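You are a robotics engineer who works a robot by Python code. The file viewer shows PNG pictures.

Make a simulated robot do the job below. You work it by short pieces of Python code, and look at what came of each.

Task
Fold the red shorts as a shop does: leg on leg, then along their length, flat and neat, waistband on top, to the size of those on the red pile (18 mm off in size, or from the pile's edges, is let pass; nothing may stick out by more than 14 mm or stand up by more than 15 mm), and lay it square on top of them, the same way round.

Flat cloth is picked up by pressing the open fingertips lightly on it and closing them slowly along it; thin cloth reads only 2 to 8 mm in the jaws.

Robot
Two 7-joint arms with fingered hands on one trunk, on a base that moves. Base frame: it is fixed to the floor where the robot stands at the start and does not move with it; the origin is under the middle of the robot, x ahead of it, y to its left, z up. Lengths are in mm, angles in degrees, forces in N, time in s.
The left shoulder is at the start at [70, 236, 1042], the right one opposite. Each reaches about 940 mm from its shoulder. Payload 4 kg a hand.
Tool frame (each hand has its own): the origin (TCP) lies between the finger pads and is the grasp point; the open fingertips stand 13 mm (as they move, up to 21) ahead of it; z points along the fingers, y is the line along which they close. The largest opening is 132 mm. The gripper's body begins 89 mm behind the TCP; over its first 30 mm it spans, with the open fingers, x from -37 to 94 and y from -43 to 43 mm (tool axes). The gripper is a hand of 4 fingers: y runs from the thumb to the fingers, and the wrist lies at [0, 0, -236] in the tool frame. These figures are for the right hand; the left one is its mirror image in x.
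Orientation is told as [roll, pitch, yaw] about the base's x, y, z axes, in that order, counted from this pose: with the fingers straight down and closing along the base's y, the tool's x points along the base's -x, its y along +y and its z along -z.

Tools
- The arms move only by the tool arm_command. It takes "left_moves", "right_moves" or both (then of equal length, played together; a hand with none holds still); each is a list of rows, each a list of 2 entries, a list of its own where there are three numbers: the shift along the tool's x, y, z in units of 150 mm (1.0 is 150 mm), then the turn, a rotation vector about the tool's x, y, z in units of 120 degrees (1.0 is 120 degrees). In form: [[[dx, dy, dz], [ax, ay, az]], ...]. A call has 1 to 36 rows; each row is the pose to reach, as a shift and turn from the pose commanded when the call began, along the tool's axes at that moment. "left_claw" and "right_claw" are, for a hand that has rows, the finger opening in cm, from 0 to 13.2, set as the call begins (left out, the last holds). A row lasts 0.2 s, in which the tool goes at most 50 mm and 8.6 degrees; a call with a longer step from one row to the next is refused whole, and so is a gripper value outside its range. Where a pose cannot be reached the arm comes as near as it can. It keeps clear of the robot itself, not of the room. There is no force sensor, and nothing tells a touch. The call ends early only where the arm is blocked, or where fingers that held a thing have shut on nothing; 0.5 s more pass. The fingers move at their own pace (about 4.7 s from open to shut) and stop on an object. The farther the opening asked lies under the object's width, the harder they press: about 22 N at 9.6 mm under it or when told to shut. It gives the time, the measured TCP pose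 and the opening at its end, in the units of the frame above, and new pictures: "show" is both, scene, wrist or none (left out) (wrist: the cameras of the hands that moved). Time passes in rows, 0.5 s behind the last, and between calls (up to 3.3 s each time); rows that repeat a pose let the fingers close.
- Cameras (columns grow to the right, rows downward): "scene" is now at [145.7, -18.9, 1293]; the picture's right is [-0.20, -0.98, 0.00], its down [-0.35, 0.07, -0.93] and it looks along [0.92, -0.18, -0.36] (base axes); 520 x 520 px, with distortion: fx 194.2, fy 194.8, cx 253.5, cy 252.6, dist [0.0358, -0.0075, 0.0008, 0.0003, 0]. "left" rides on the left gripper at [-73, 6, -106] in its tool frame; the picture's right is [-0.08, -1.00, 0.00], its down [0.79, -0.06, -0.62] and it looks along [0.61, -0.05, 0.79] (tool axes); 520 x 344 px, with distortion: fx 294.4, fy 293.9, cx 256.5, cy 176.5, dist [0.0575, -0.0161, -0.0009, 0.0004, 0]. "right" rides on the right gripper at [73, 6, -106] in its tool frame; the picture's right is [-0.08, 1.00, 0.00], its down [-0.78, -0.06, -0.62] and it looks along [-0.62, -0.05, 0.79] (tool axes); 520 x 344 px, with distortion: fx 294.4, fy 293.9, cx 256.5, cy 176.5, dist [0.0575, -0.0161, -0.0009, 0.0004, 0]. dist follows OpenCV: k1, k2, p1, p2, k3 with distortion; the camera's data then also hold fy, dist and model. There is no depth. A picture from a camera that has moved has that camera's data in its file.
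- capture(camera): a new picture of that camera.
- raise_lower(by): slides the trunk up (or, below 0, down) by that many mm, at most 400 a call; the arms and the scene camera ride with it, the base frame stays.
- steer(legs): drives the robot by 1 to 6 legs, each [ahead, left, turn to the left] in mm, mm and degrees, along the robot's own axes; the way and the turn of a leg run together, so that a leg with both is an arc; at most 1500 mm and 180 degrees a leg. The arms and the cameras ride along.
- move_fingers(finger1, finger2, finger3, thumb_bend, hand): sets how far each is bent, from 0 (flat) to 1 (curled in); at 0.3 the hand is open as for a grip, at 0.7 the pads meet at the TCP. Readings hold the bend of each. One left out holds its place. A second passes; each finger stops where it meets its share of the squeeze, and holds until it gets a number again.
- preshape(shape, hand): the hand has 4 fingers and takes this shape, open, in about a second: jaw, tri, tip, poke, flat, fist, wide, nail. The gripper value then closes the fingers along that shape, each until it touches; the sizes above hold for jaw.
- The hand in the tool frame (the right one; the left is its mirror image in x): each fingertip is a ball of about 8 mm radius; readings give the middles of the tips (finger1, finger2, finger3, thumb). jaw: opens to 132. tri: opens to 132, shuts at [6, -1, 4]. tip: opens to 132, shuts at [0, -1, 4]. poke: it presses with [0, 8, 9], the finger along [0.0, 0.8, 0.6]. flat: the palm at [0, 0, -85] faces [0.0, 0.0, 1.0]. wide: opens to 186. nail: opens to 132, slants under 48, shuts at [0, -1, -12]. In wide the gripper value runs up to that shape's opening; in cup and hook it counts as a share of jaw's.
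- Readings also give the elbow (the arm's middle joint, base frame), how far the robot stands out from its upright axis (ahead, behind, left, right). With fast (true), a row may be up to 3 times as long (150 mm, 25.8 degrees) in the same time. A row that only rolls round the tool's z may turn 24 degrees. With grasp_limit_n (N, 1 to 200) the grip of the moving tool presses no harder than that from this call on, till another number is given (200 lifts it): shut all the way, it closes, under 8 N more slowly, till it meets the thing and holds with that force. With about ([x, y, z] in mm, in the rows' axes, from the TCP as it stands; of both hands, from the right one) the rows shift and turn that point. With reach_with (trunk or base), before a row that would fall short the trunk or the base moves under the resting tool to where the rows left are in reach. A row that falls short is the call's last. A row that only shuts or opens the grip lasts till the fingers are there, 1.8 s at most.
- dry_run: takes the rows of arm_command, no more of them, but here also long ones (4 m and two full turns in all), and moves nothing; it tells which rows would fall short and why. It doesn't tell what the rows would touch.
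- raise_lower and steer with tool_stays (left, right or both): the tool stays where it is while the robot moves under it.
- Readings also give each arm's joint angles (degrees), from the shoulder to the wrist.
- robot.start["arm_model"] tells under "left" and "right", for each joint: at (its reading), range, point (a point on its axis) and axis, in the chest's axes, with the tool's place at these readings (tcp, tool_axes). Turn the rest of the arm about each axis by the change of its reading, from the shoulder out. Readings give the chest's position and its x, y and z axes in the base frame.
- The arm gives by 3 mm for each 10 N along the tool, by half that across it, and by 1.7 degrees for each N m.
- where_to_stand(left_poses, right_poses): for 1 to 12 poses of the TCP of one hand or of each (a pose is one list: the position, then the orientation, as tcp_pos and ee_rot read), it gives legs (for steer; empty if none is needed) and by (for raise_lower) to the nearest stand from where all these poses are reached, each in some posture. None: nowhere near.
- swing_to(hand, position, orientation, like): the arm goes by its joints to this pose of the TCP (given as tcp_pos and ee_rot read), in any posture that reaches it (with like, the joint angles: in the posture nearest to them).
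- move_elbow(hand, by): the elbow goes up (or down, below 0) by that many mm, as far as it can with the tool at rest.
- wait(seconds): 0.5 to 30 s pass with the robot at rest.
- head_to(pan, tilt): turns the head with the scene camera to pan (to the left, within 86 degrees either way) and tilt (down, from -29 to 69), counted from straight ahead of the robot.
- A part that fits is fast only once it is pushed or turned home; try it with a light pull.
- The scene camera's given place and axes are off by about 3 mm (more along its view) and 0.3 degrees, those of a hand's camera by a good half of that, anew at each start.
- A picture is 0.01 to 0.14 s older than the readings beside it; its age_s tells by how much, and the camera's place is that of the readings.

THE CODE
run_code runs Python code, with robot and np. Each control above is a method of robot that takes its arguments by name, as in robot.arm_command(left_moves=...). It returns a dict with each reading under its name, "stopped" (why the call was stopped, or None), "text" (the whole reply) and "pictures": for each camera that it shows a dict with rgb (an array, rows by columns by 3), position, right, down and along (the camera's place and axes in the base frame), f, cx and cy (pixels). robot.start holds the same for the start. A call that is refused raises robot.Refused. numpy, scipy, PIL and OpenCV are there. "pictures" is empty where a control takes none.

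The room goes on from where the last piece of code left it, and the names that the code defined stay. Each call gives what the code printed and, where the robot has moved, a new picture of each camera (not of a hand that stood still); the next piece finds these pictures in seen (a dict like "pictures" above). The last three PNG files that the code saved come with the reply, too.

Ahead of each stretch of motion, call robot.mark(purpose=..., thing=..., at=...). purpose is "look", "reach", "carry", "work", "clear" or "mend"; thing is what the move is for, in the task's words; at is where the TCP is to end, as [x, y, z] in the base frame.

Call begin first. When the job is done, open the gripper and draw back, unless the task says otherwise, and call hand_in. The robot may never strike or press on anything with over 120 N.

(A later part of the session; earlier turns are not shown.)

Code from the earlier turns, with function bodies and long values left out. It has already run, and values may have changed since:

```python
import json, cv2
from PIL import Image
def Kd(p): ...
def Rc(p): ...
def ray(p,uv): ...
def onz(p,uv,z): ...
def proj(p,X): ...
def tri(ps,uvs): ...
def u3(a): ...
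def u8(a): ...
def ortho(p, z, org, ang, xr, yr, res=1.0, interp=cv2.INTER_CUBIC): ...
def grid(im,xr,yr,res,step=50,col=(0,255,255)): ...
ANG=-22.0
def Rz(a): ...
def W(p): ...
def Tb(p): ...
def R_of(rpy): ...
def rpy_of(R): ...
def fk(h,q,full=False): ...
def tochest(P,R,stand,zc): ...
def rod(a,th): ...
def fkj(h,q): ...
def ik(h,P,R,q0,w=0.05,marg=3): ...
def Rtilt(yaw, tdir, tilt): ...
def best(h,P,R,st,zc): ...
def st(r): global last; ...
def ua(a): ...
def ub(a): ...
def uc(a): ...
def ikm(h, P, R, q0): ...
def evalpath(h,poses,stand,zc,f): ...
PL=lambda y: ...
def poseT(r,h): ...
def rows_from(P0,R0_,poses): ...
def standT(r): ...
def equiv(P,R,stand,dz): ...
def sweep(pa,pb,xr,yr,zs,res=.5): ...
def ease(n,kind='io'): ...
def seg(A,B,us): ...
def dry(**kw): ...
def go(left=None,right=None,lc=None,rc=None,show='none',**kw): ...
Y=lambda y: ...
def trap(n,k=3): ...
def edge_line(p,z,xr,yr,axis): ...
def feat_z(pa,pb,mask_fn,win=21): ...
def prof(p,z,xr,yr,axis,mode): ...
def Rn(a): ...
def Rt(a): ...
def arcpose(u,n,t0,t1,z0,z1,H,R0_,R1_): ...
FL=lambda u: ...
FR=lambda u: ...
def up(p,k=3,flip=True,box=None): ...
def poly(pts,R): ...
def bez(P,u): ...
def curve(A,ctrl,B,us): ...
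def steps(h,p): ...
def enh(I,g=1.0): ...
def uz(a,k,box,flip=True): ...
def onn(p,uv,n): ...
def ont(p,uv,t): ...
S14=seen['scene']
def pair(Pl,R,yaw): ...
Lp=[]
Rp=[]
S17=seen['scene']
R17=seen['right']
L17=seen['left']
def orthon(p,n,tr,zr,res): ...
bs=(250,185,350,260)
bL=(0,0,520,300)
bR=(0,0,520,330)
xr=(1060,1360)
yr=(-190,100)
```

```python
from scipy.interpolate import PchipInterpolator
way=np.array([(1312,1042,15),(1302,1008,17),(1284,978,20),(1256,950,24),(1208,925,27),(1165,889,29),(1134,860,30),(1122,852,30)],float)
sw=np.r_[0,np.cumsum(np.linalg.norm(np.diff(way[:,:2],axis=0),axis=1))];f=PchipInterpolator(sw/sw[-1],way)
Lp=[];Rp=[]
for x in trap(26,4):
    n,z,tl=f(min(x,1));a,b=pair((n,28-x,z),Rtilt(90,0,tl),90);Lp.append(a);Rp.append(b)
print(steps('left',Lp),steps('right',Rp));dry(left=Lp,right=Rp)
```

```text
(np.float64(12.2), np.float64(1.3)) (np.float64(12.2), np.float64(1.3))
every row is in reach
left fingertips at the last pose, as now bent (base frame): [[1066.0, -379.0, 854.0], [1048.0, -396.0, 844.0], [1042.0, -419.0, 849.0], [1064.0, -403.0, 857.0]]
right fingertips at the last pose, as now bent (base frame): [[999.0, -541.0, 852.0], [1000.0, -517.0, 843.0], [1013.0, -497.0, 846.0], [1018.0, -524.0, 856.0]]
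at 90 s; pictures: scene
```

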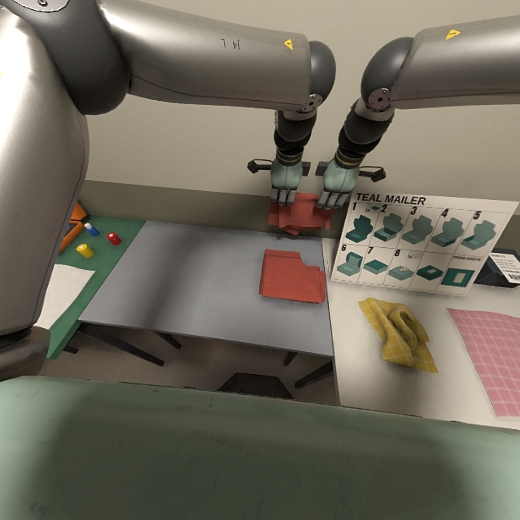

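```python
x1=(sw[4]+22)/sw[-1]
def drape(xs):
    A=[];B=[]
    for x in xs:
        n,z,tl=f(min(x,1));a,b=pair((n,28-x,z),Rtilt(90,0,tl),90);A.append(a);B.append(b)
    return A,B
Lp,Rp=drape(trap(18,3)*x1)
robot.mark(purpose='carry',thing='red shorts',at=W([1110,27,850]).tolist())
r=go(left=Lp,right=Rp)
S18=r['pictures'] if r['pictures'] else None
```

```text
t 94.1 stopped None base [648.0, -226.4, -19.1] [685.6  32.8] chest z 1203.1
  left T [1190.3   25.   911.2] rpyT [-27.9  -0.1  89.9] open 4.3 q [115, 1, -116, 113, -65, -13, 18]
  right T [1194.  -104.8  911.9] rpyT [-27.6  -0.2  90.1] open 2.2 q [120, 31, -127, 132, -62, -21, 7]
    left meas-cmd [-0.3 -2.3 -0.6] tips [[-22.9, -7.9, 1.0], [0.2, 5.8, 4.6], [22.6, 1.2, 2.6], [-0.3, -16.0, 2.3]]
    right meas-cmd [-0.5 -1.9 -0.9] tips [[22.8, -1.8, 1.9], [-0.2, 8.6, 5.8], [-23.0, 2.2, 4.4], [-0.6, -15.1, 4.3]]
at 94 s; pictures: scene, right, left
```

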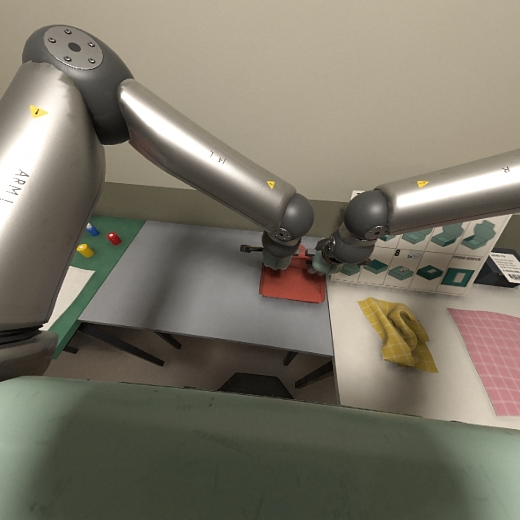

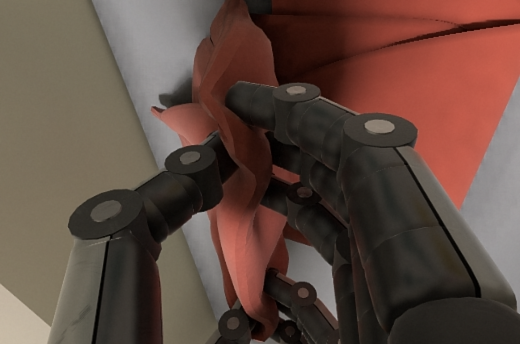

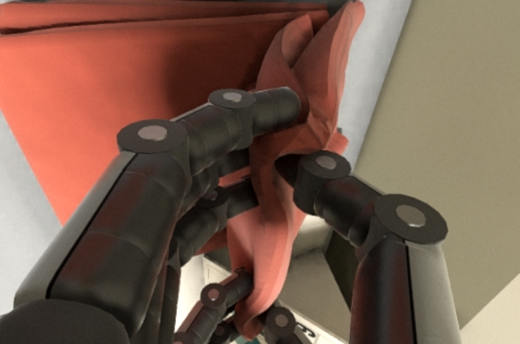

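```python
S18=seen['scene'];R18=seen['right'];L18=seen['left']
Image.fromarray(enh(up(L18,5,True,(130,0,420,300)),.8)).save('a.png')
Image.fromarray(enh(up(R18,5,True,(110,0,400,300)),.8)).save('b.png')
xr=(1060,1400);yr=(-190,100)
Image.fromarray(np.hstack([grid(ortho(p,832,(0,0),ANG,xr,yr,.45),xr,yr,.45,20) for p in (S18,L18,R18)])).save('c.png')
```

```text
at 94 s; pictures: a.png, b.png, c.png
```

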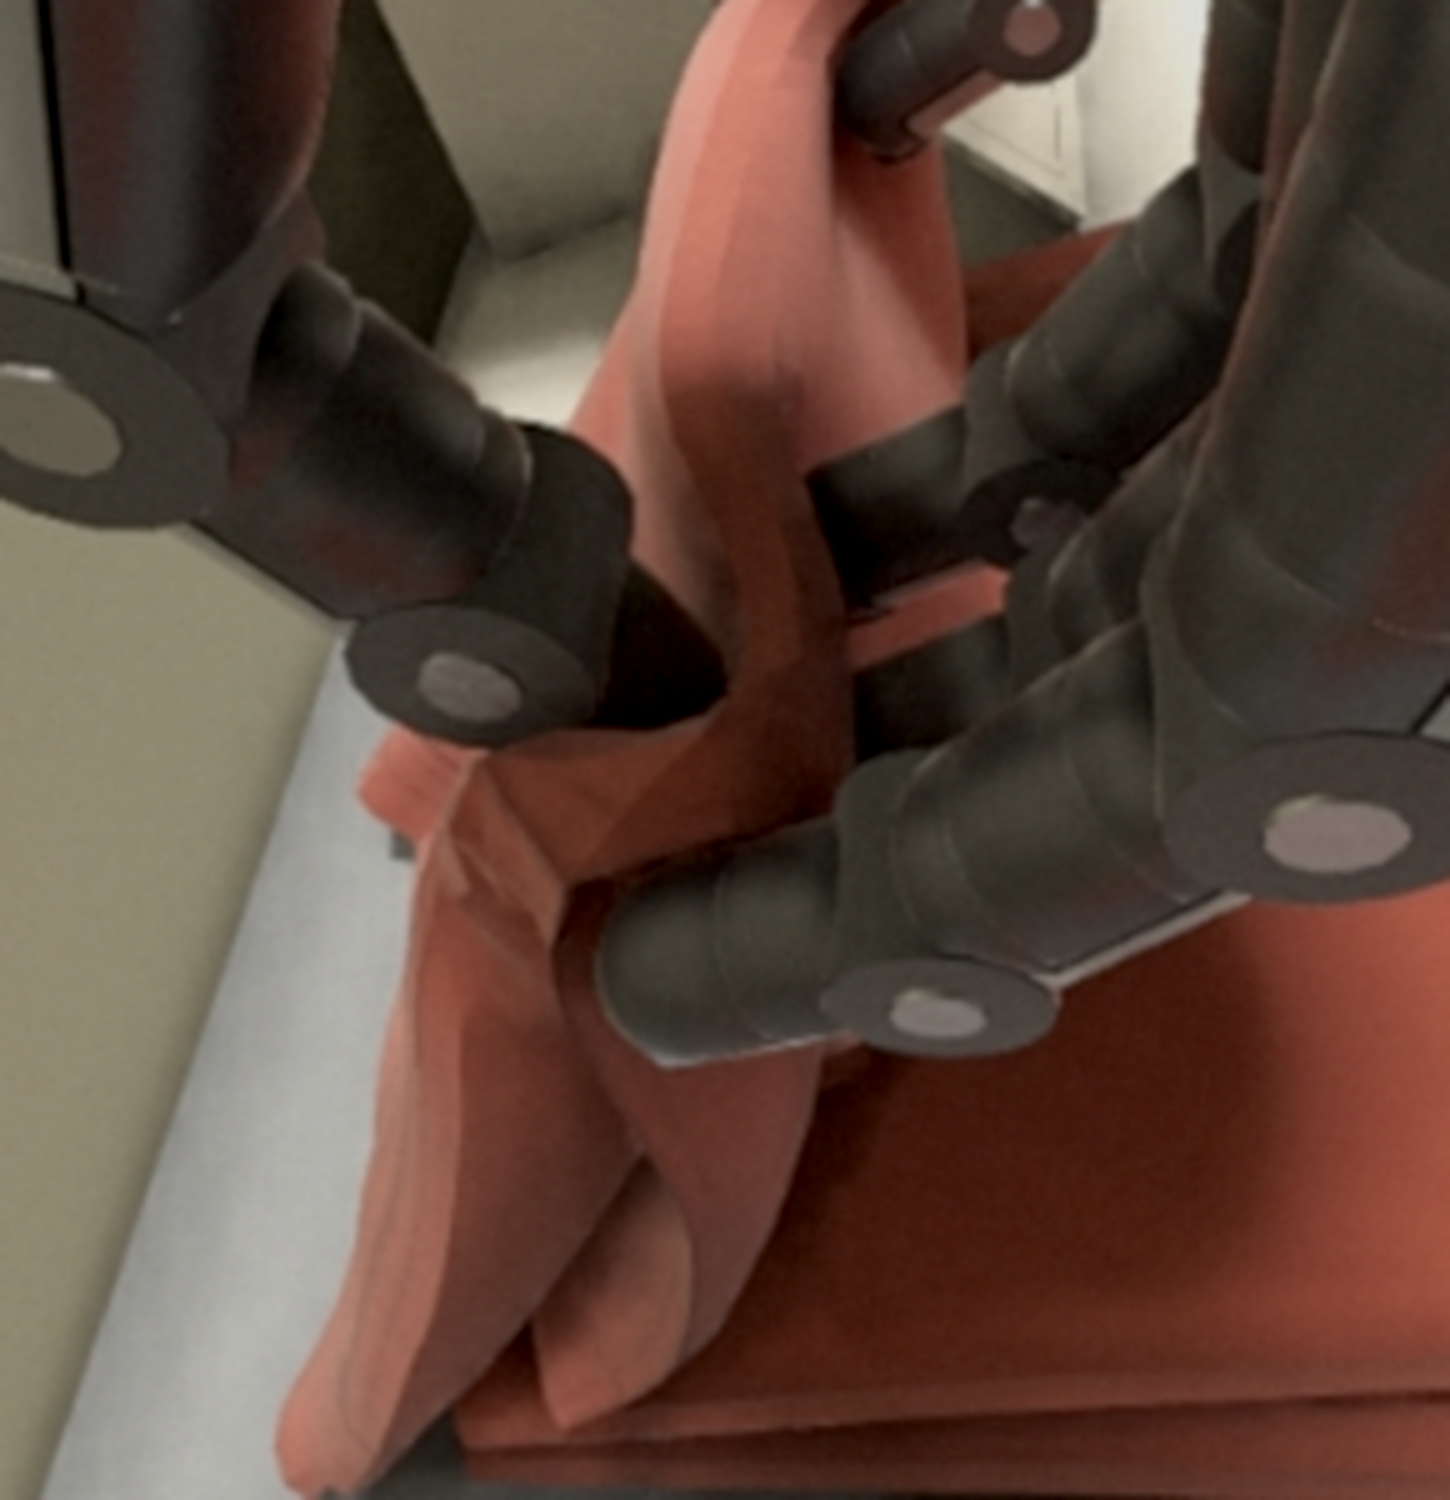

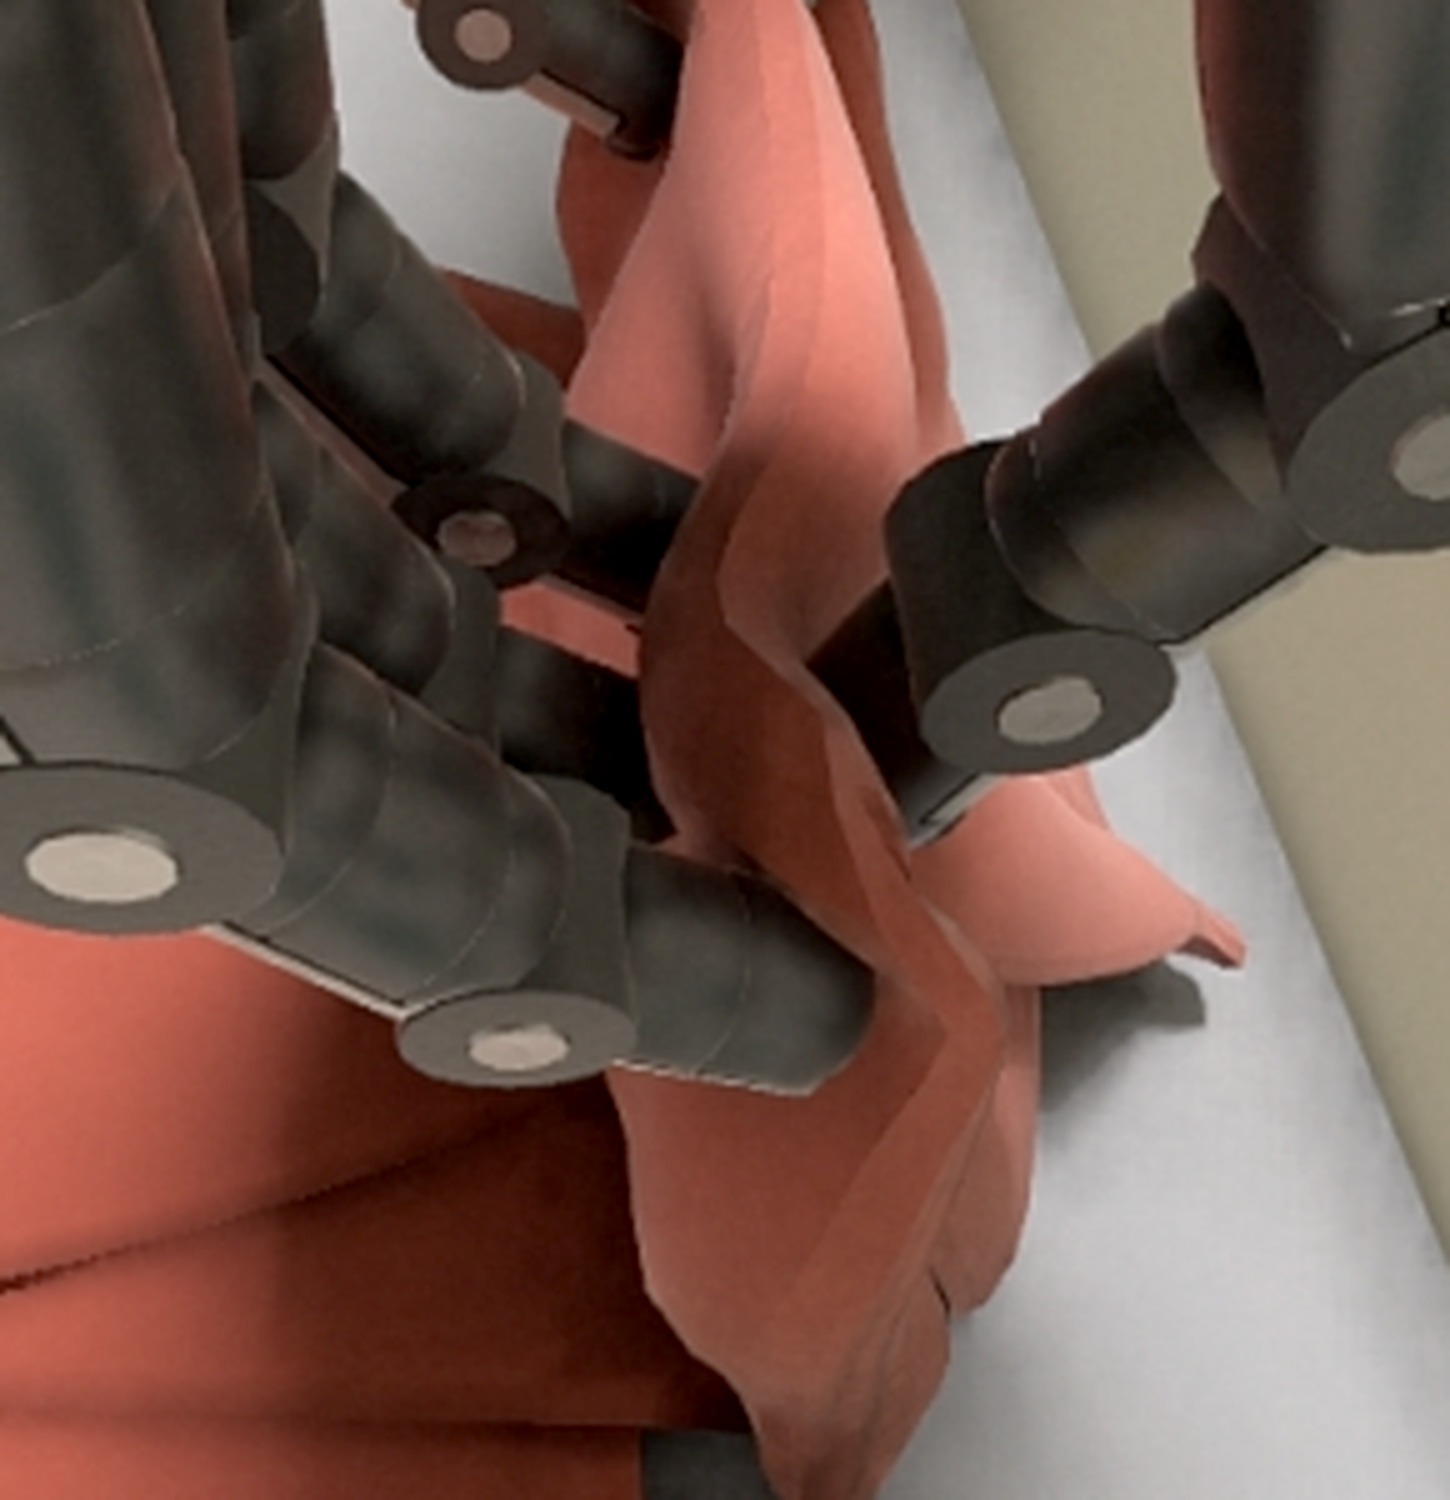

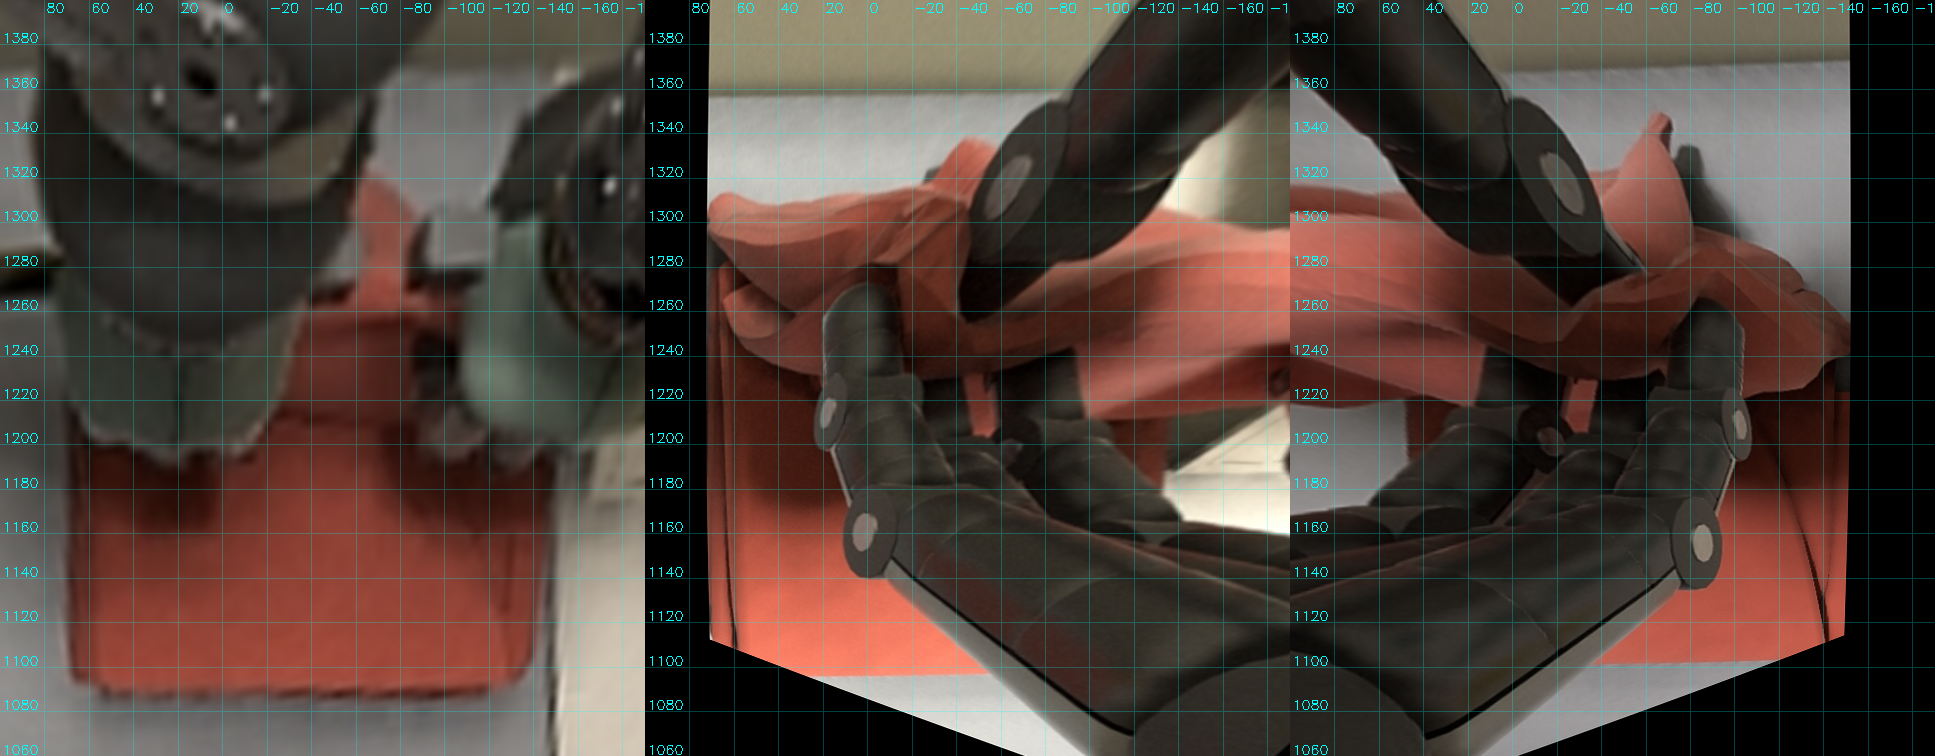

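```python
Lp,Rp=drape(x1+(1-x1)*trap(10,3))
r=go(left=Lp,right=Rp)
```

```text
t 97.0 stopped None base [648.0, -226.4, -19.1] [685.6  32.8] chest z 1202.9
  left T [1122.6   25.3  851.7] rpyT [-30.1  -0.2  89.9] open 4.3 q [116, -12, -125, 122, -60, -22, 37]
  right T [1125.8 -105.   852.4] rpyT [-29.9  -0.3  90.2] open 2.2 q [109, 25, -129, 140, -68, -39, 23]
    left meas-cmd [ 0.6 -1.7 -0.3] tips [[-22.9, -7.9, 1.0], [0.2, 5.8, 4.6], [22.6, 1.2, 2.6], [-0.3, -16.0, 2.3]]
    right meas-cmd [-0.1 -1.8 -0.6] tips [[22.8, -1.8, 1.9], [-0.2, 8.6, 5.8], [-23.0, 2.2, 4.4], [-0.6, -15.1, 4.3]]
at 97 s; pictures: scene, right, left
```

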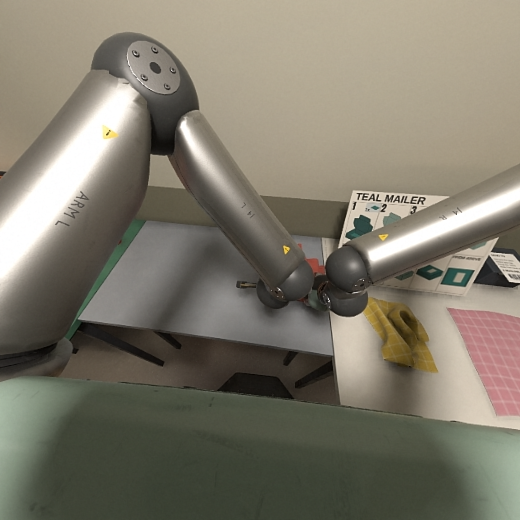

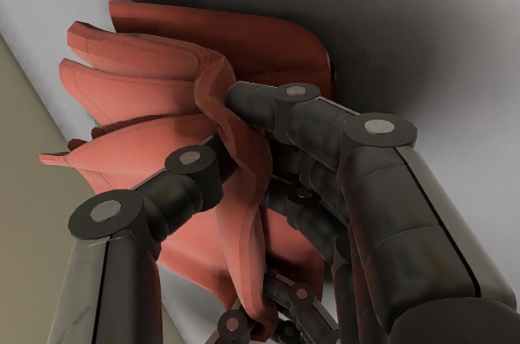

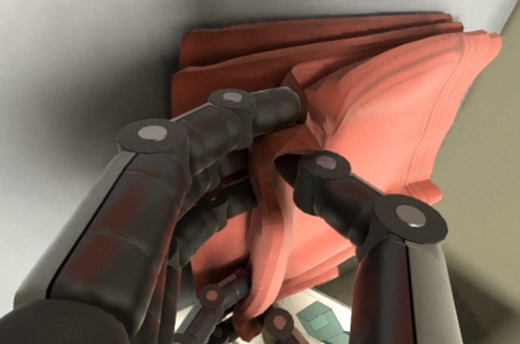

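```python
S19=seen['scene'];R19=seen['right'];L19=seen['left']
Image.fromarray(enh(up(L19,3),.85)).save('a.png')
Image.fromarray(enh(up(R19,3),.85)).save('b.png')
xr=(1060,1400);yr=(-190,100)
Image.fromarray(np.hstack([grid(ortho(p,838,(0,0),ANG,xr,yr,.45),xr,yr,.45,20) for p in (S19,L19,R19)])).save('c.png')
print(Tb(L19['position']),Tb(R19['position']))
```

```text
[1064.6   98.7  940.8] [1068.7 -178.   942.1]
at 97 s; pictures: a.png, b.png, c.png
```

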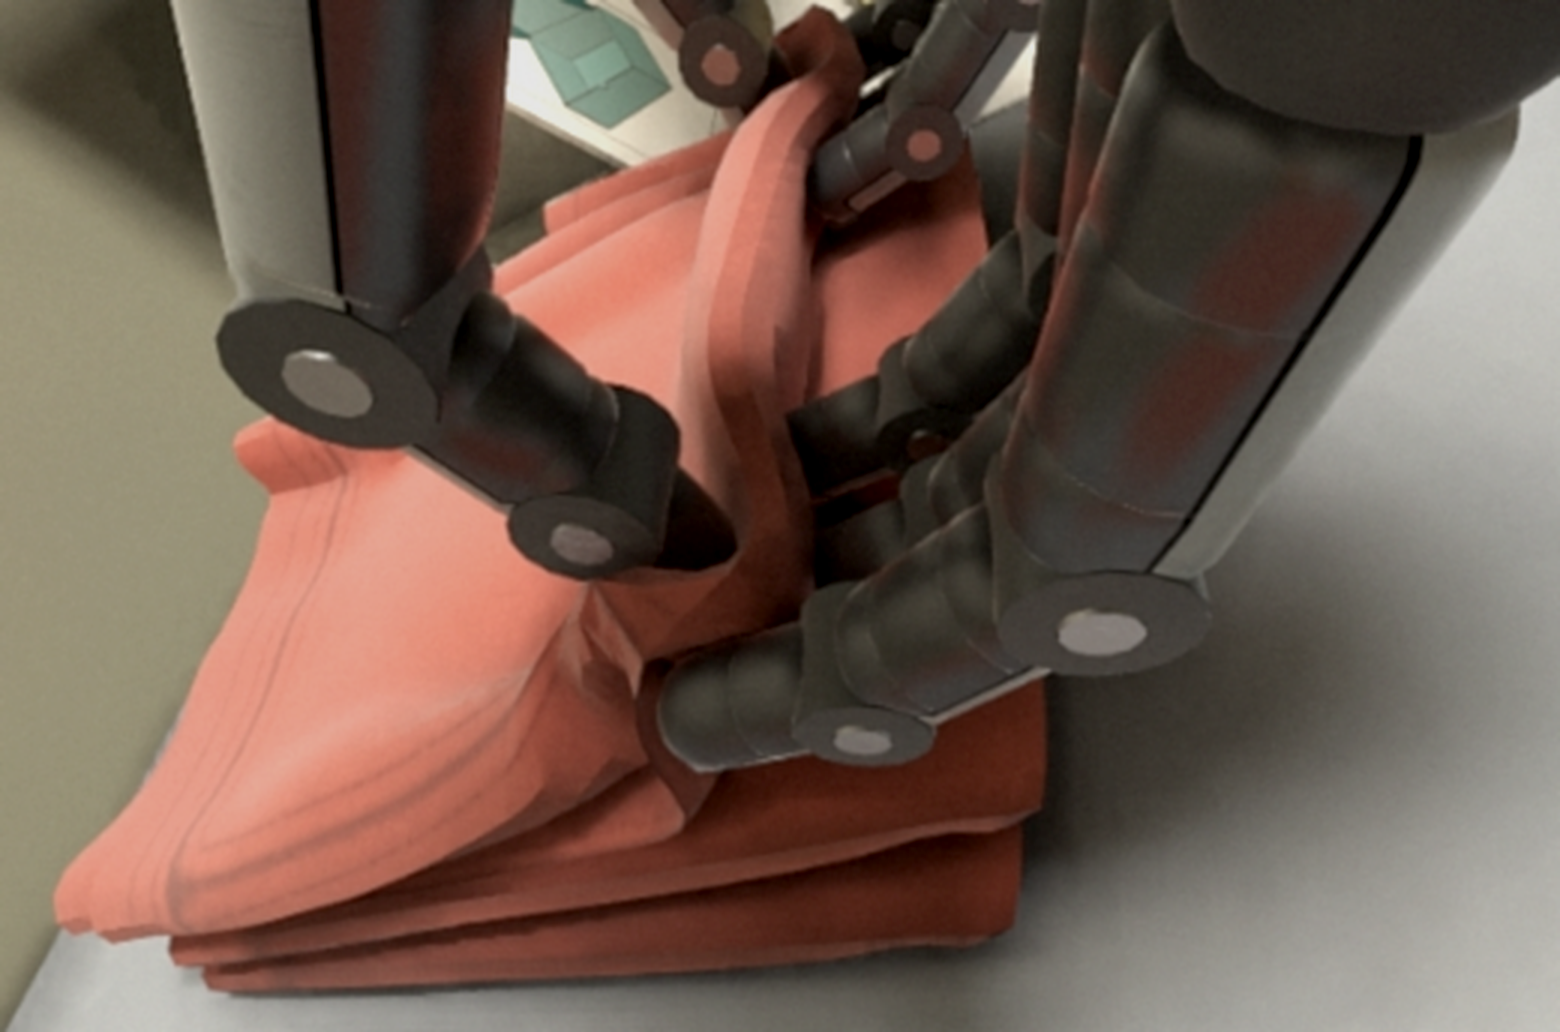

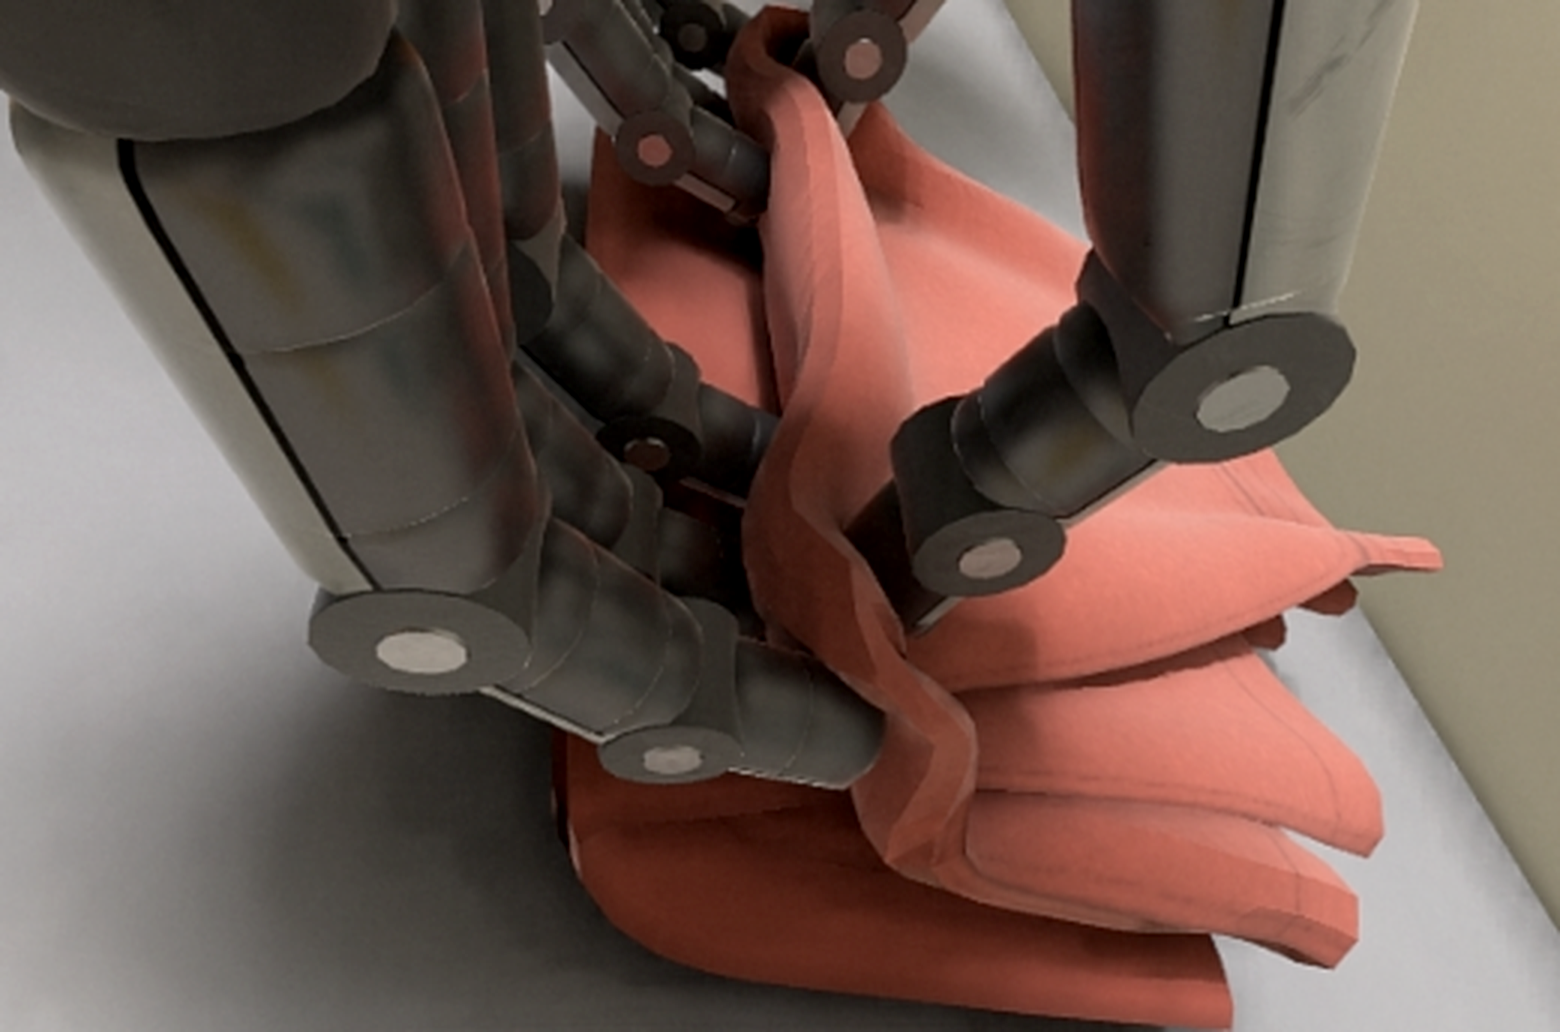

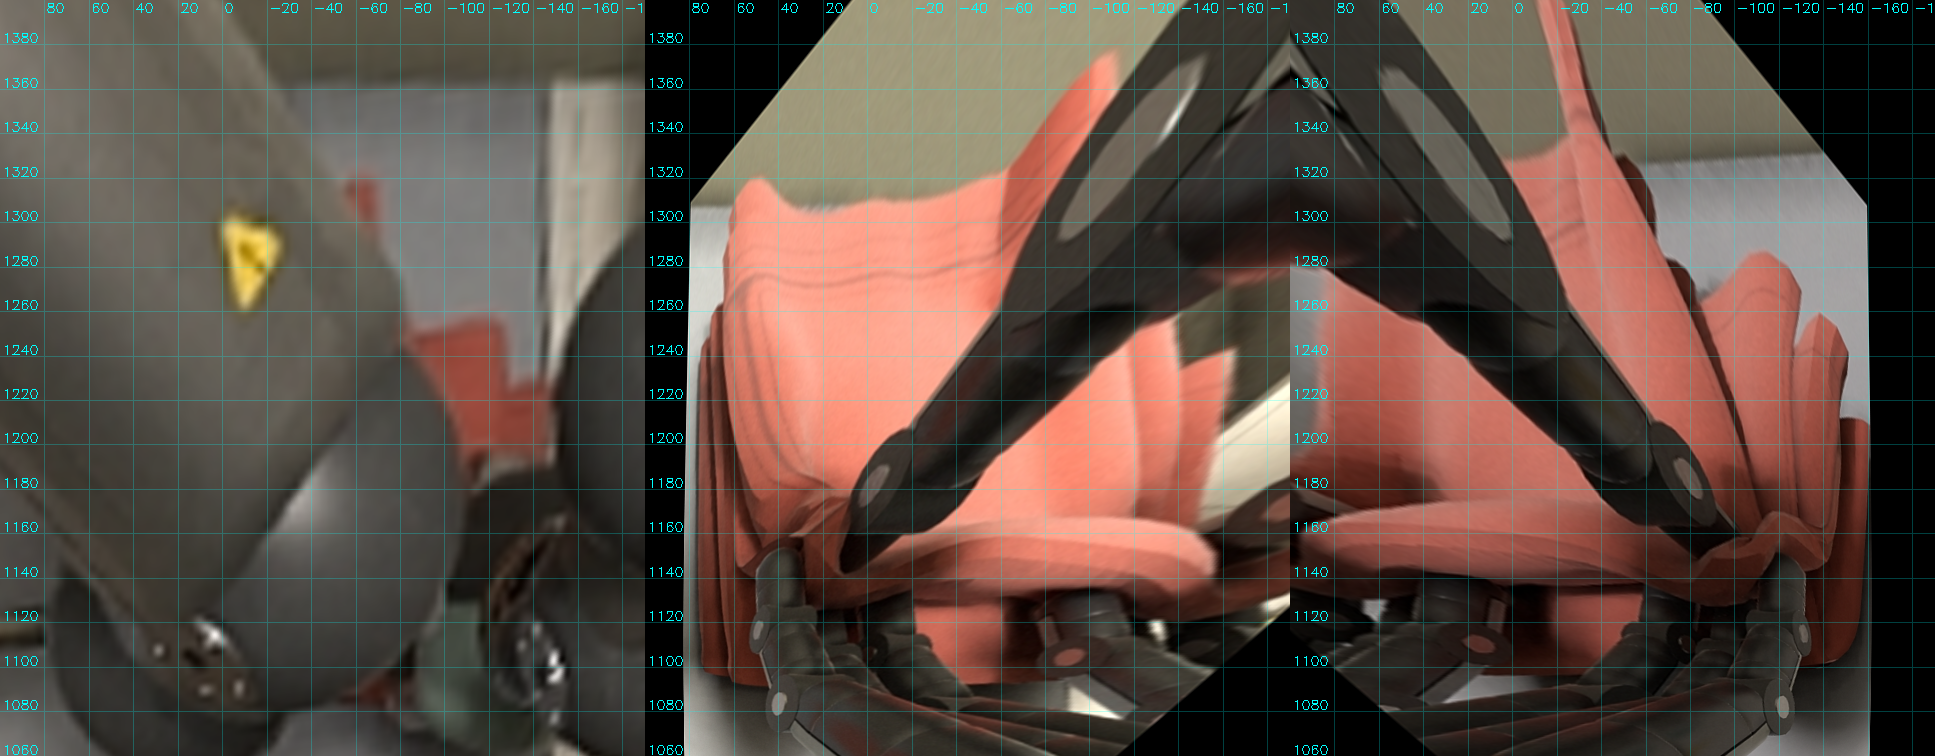

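```python
bf=(0,0,520,344)
X,e=tri([L19,R19],[uz((238,437),3,bf),uz((1440,548),3,bf)]);print('waist outer top',Tb(X),e)
sp=lambda n,t,z=838:proj(S19,W([n,t,z]))[0]
X,e=tri([L19,S19],[uz((238,437),3,bf),sp(1319,-62)]);print('waist outer top L-S',Tb(X),e)
X,e=tri([R19,S19],[uz((1440,548),3,bf),sp(1319,-62)]);print('waist outer top R-S',Tb(X),e)
X,e=tri([R19,S19],[uz((1383,825),3,bf),sp(1255,-125)]);print('inner leg corner',Tb(X),e)
X,e=tri([R19,S19],[uz((1357,930),3,bf),sp(1228,-143)]);print('outer leg corner',Tb(X),e)
X,e=tri([R19,L19],[uz((1357,905),3,bf),uz((545,205),3,bf)]);print('outer leg corner LR',Tb(X),e)
for z in (830,835,840,845):print(z,'waist centre low',Tb(onz(L19,uz([(58,918),(108,940),(60,885),(130,800),(200,670),(270,495)],3,bf),z))[:,:2].round().tolist(),'lower waist corner',Tb(onz(R19,uz([(1357,600),(1283,635)],3,bf),z))[:,:2].round().tolist())
print('pile corners L',Tb(onz(L19,uz([(170,945),(1043,800)],3,bf),824)),'R',Tb(onz(R19,uz([(1230,1000),(570,830),(1283,630)],3,bf),826)))
```

```text
waist outer top [1306.2  -61.6  864.8] [4.3, 4.3]
waist outer top L-S [1297.3  -57.   862.9] [0.5, 0.5]
waist outer top R-S [1298.4  -60.9  867.5] [5.7, 5.7]
inner leg corner [1250.9 -126.   849.1] [5.0, 5.0]
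outer leg corner [1224.7 -144.7  849.6] [6.2, 6.2]
outer leg corner LR [1231.5 -144.6  848.5] [3.6, 3.6]
830 waist centre low [[1330.0, 56.0], [1303.0, 62.0], [1338.0, 48.0], [1327.0, 28.0], [1328.0, -8.0], [1345.0, -76.0]] lower waist corner [[1347.0, -45.0], [1296.0, -68.0]]
835 waist centre low [[1318.0, 57.0], [1292.0, 63.0], [1326.0, 50.0], [1315.0, 32.0], [1316.0, -3.0], [1332.0, -68.0]] lower waist corner [[1335.0, -50.0], [1286.0, -73.0]]
840 waist centre low [[1306.0, 59.0], [1281.0, 65.0], [1314.0, 52.0], [1303.0, 35.0], [1304.0, 2.0], [1320.0, -60.0]] lower waist corner [[1322.0, -56.0], [1276.0, -78.0]]
845 waist centre low [[1294.0, 61.0], [1271.0, 67.0], [1301.0, 55.0], [1291.0, 38.0], [1292.0, 7.0], [1307.0, -52.0]] lower waist corner [[1310.0, -62.0], [1266.0, -83.0]]
pile corners L [[1289.6   62.4  824. ]
 [1096.9   54.8  824. ]] R [[1227.5 -154.2  826. ]
 [1105.9 -136.9  826. ]
 [1305.4  -62.4  826. ]]
at 97 s; pictures: none, as the robot has not moved
```

```python
A=[pair((1122-7*x,27-1.5*x,852-2*x),Rtilt(90,0,30),90) for x in (.35,.75,1)]
Lp1=[a for a,b in A];Rp1=[b for a,b in A]
A=[pair((1115-21*x,25.5,850+4*x),Rtilt(90,0,30-12*x),90) for x in np.r_[0,np.linspace(0,1,10)[1:]]]
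Lp=[a for a,b in A];Rp=[b for a,b in A]
v=np.r_[.4,.7,np.ones(7),.7,.35];uu=np.cumsum(v)/v.sum()
Lp+=curve(Lp[-1],[(1085,25,930)],((1165,125,955),Y(90)),uu)
Rp+=curve(Rp[-1],[(1089,-105,930)],((1160,-175,955),Y(90)),uu)
dry(left=Lp1+Lp,right=Rp1+Rp)
```

```text
every row is in reach
left fingertips at the last pose, as now bent (base frame): [[1142.0, -304.0, 954.0], [1121.0, -320.0, 950.0], [1117.0, -344.0, 952.0], [1141.0, -329.0, 952.0]]
right fingertips at the last pose, as now bent (base frame): [[1003.0, -620.0, 952.0], [1001.0, -594.0, 948.0], [1016.0, -576.0, 950.0], [1023.0, -603.0, 950.0]]
at 97 s; pictures: scene
```

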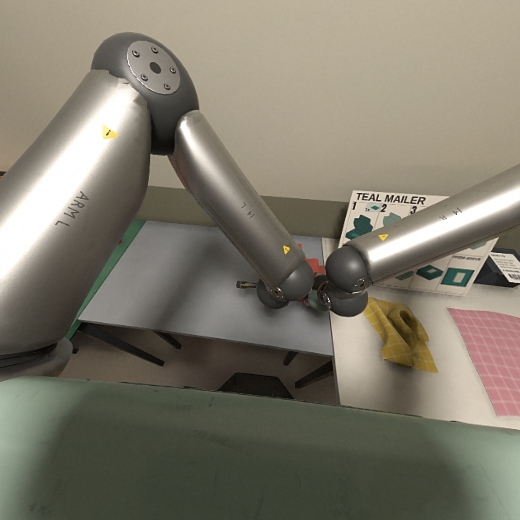

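```python
robot.mark(purpose='carry',thing='red shorts',at=W(Lp1[-1][0]).tolist())
r=go(left=Lp1,right=Rp1)
A=[pair((1115-21*x,25.5,850+4*x),Rtilt(90,0,30-12*x),90) for x in np.r_[.06,.14,np.linspace(.25,1,8)]]
Lp=[a for a,b in A];Rp=[b for a,b in A]
Lp+=curve(Lp[-1],[(1085,25,930)],((1165,125,955),Y(90)),uu)
Rp+=curve(Rp[-1],[(1089,-105,930)],((1160,-175,955),Y(90)),uu)
robot.mark(purpose='clear',thing='red shorts',at=W(Lp[-1][0]).tolist())
r=go(left=Lp,right=Rp,lc=5.0,rc=5.0)
```

```text
t 97.9 stopped None base [648.0, -226.4, -19.1] [685.6  32.8] chest z 1203.6
  left T [1115.8   23.5  850.7] rpyT [-30.1  -0.2  89.9] open 4.3 q [120, -16, -128, 123, -56, -20, 40]
  right T [1119.3 -106.2  850.9] rpyT [-29.9  -0.3  90.3] open 2.2 q [109, 25, -129, 141, -69, -40, 25]
    left meas-cmd [ 0.8 -2.   0.7] tips [[-22.9, -7.9, 1.0], [0.2, 5.8, 4.6], [22.6, 1.2, 2.6], [-0.3, -16.0, 2.3]]
    right meas-cmd [ 0.4 -1.5 -0.1] tips [[22.8, -1.8, 1.9], [-0.2, 8.6, 5.8], [-23.0, 2.2, 4.4], [-0.6, -15.1, 4.3]]
t 102.8 stopped None base [648.0, -226.4, -19.1] [685.6  32.8] chest z 1203.4
  left T [1165.4  123.6  955.1] rpyT [ 0.1  0.1 89.9] open 51.1 q [124, 17, -122, 109, -60, 24, -4]
  right T [1159.4 -176.9  954.5] rpyT [ 0.3 -0.3 89.9] open 51.1 q [125, 44, -124, 120, -71, 18, -16]
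    left meas-cmd [ 0.4 -1.4  0.1] tips [[-23.7, 32.6, 5.4], [0.3, 32.3, 5.1], [22.9, 32.9, 5.5], [-0.1, -35.5, 3.3]]
    right meas-cmd [-0.6 -1.9 -0.5] tips [[22.8, 33.5, 4.1], [0.3, 32.7, 5.4], [-23.6, 32.9, 5.4], [0.3, -35.6, 3.2]]
at 103 s; pictures: scene, right, left
```

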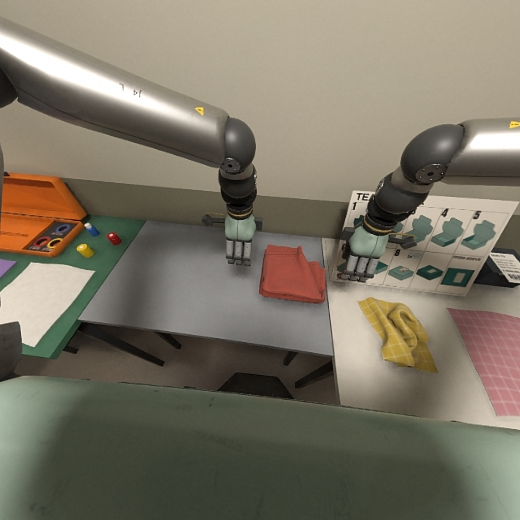

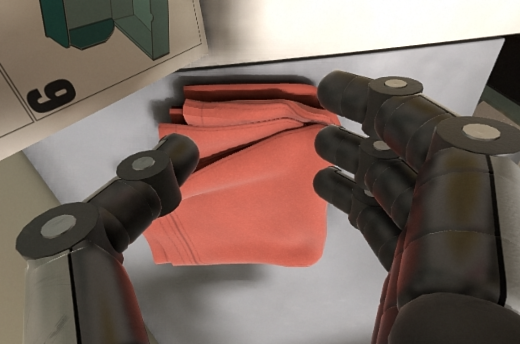

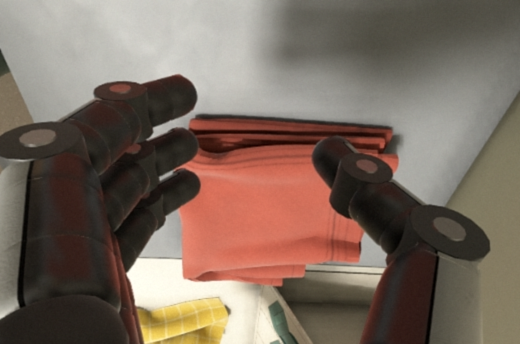

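```python
S20=seen['scene'];R20=seen['right'];L20=seen['left']
bL=(160,100,420,300);bR=(120,60,380,280);bS=(250,235,340,312)
Image.fromarray(enh(up(L20,6,True,bL),.85)).save('a.png')
Image.fromarray(enh(up(R20,6,True,bR),.85)).save('b.png')
xr=(1060,1350);yr=(-190,100)
Image.fromarray(np.hstack([grid(ortho(p,843,(0,0),ANG,xr,yr,.45),xr,yr,.45,20) for p in (S20,L20,R20)])).save('c.png')
print(Tb(L20['position']),Tb(R20['position']),Tb(S20['position']))
```

```text
[1160.   197.4 1060.9] [1154.7 -249.8 1061.3] [ 813.5   44.4 1407.3]
at 103 s; pictures: a.png, b.png, c.png
```

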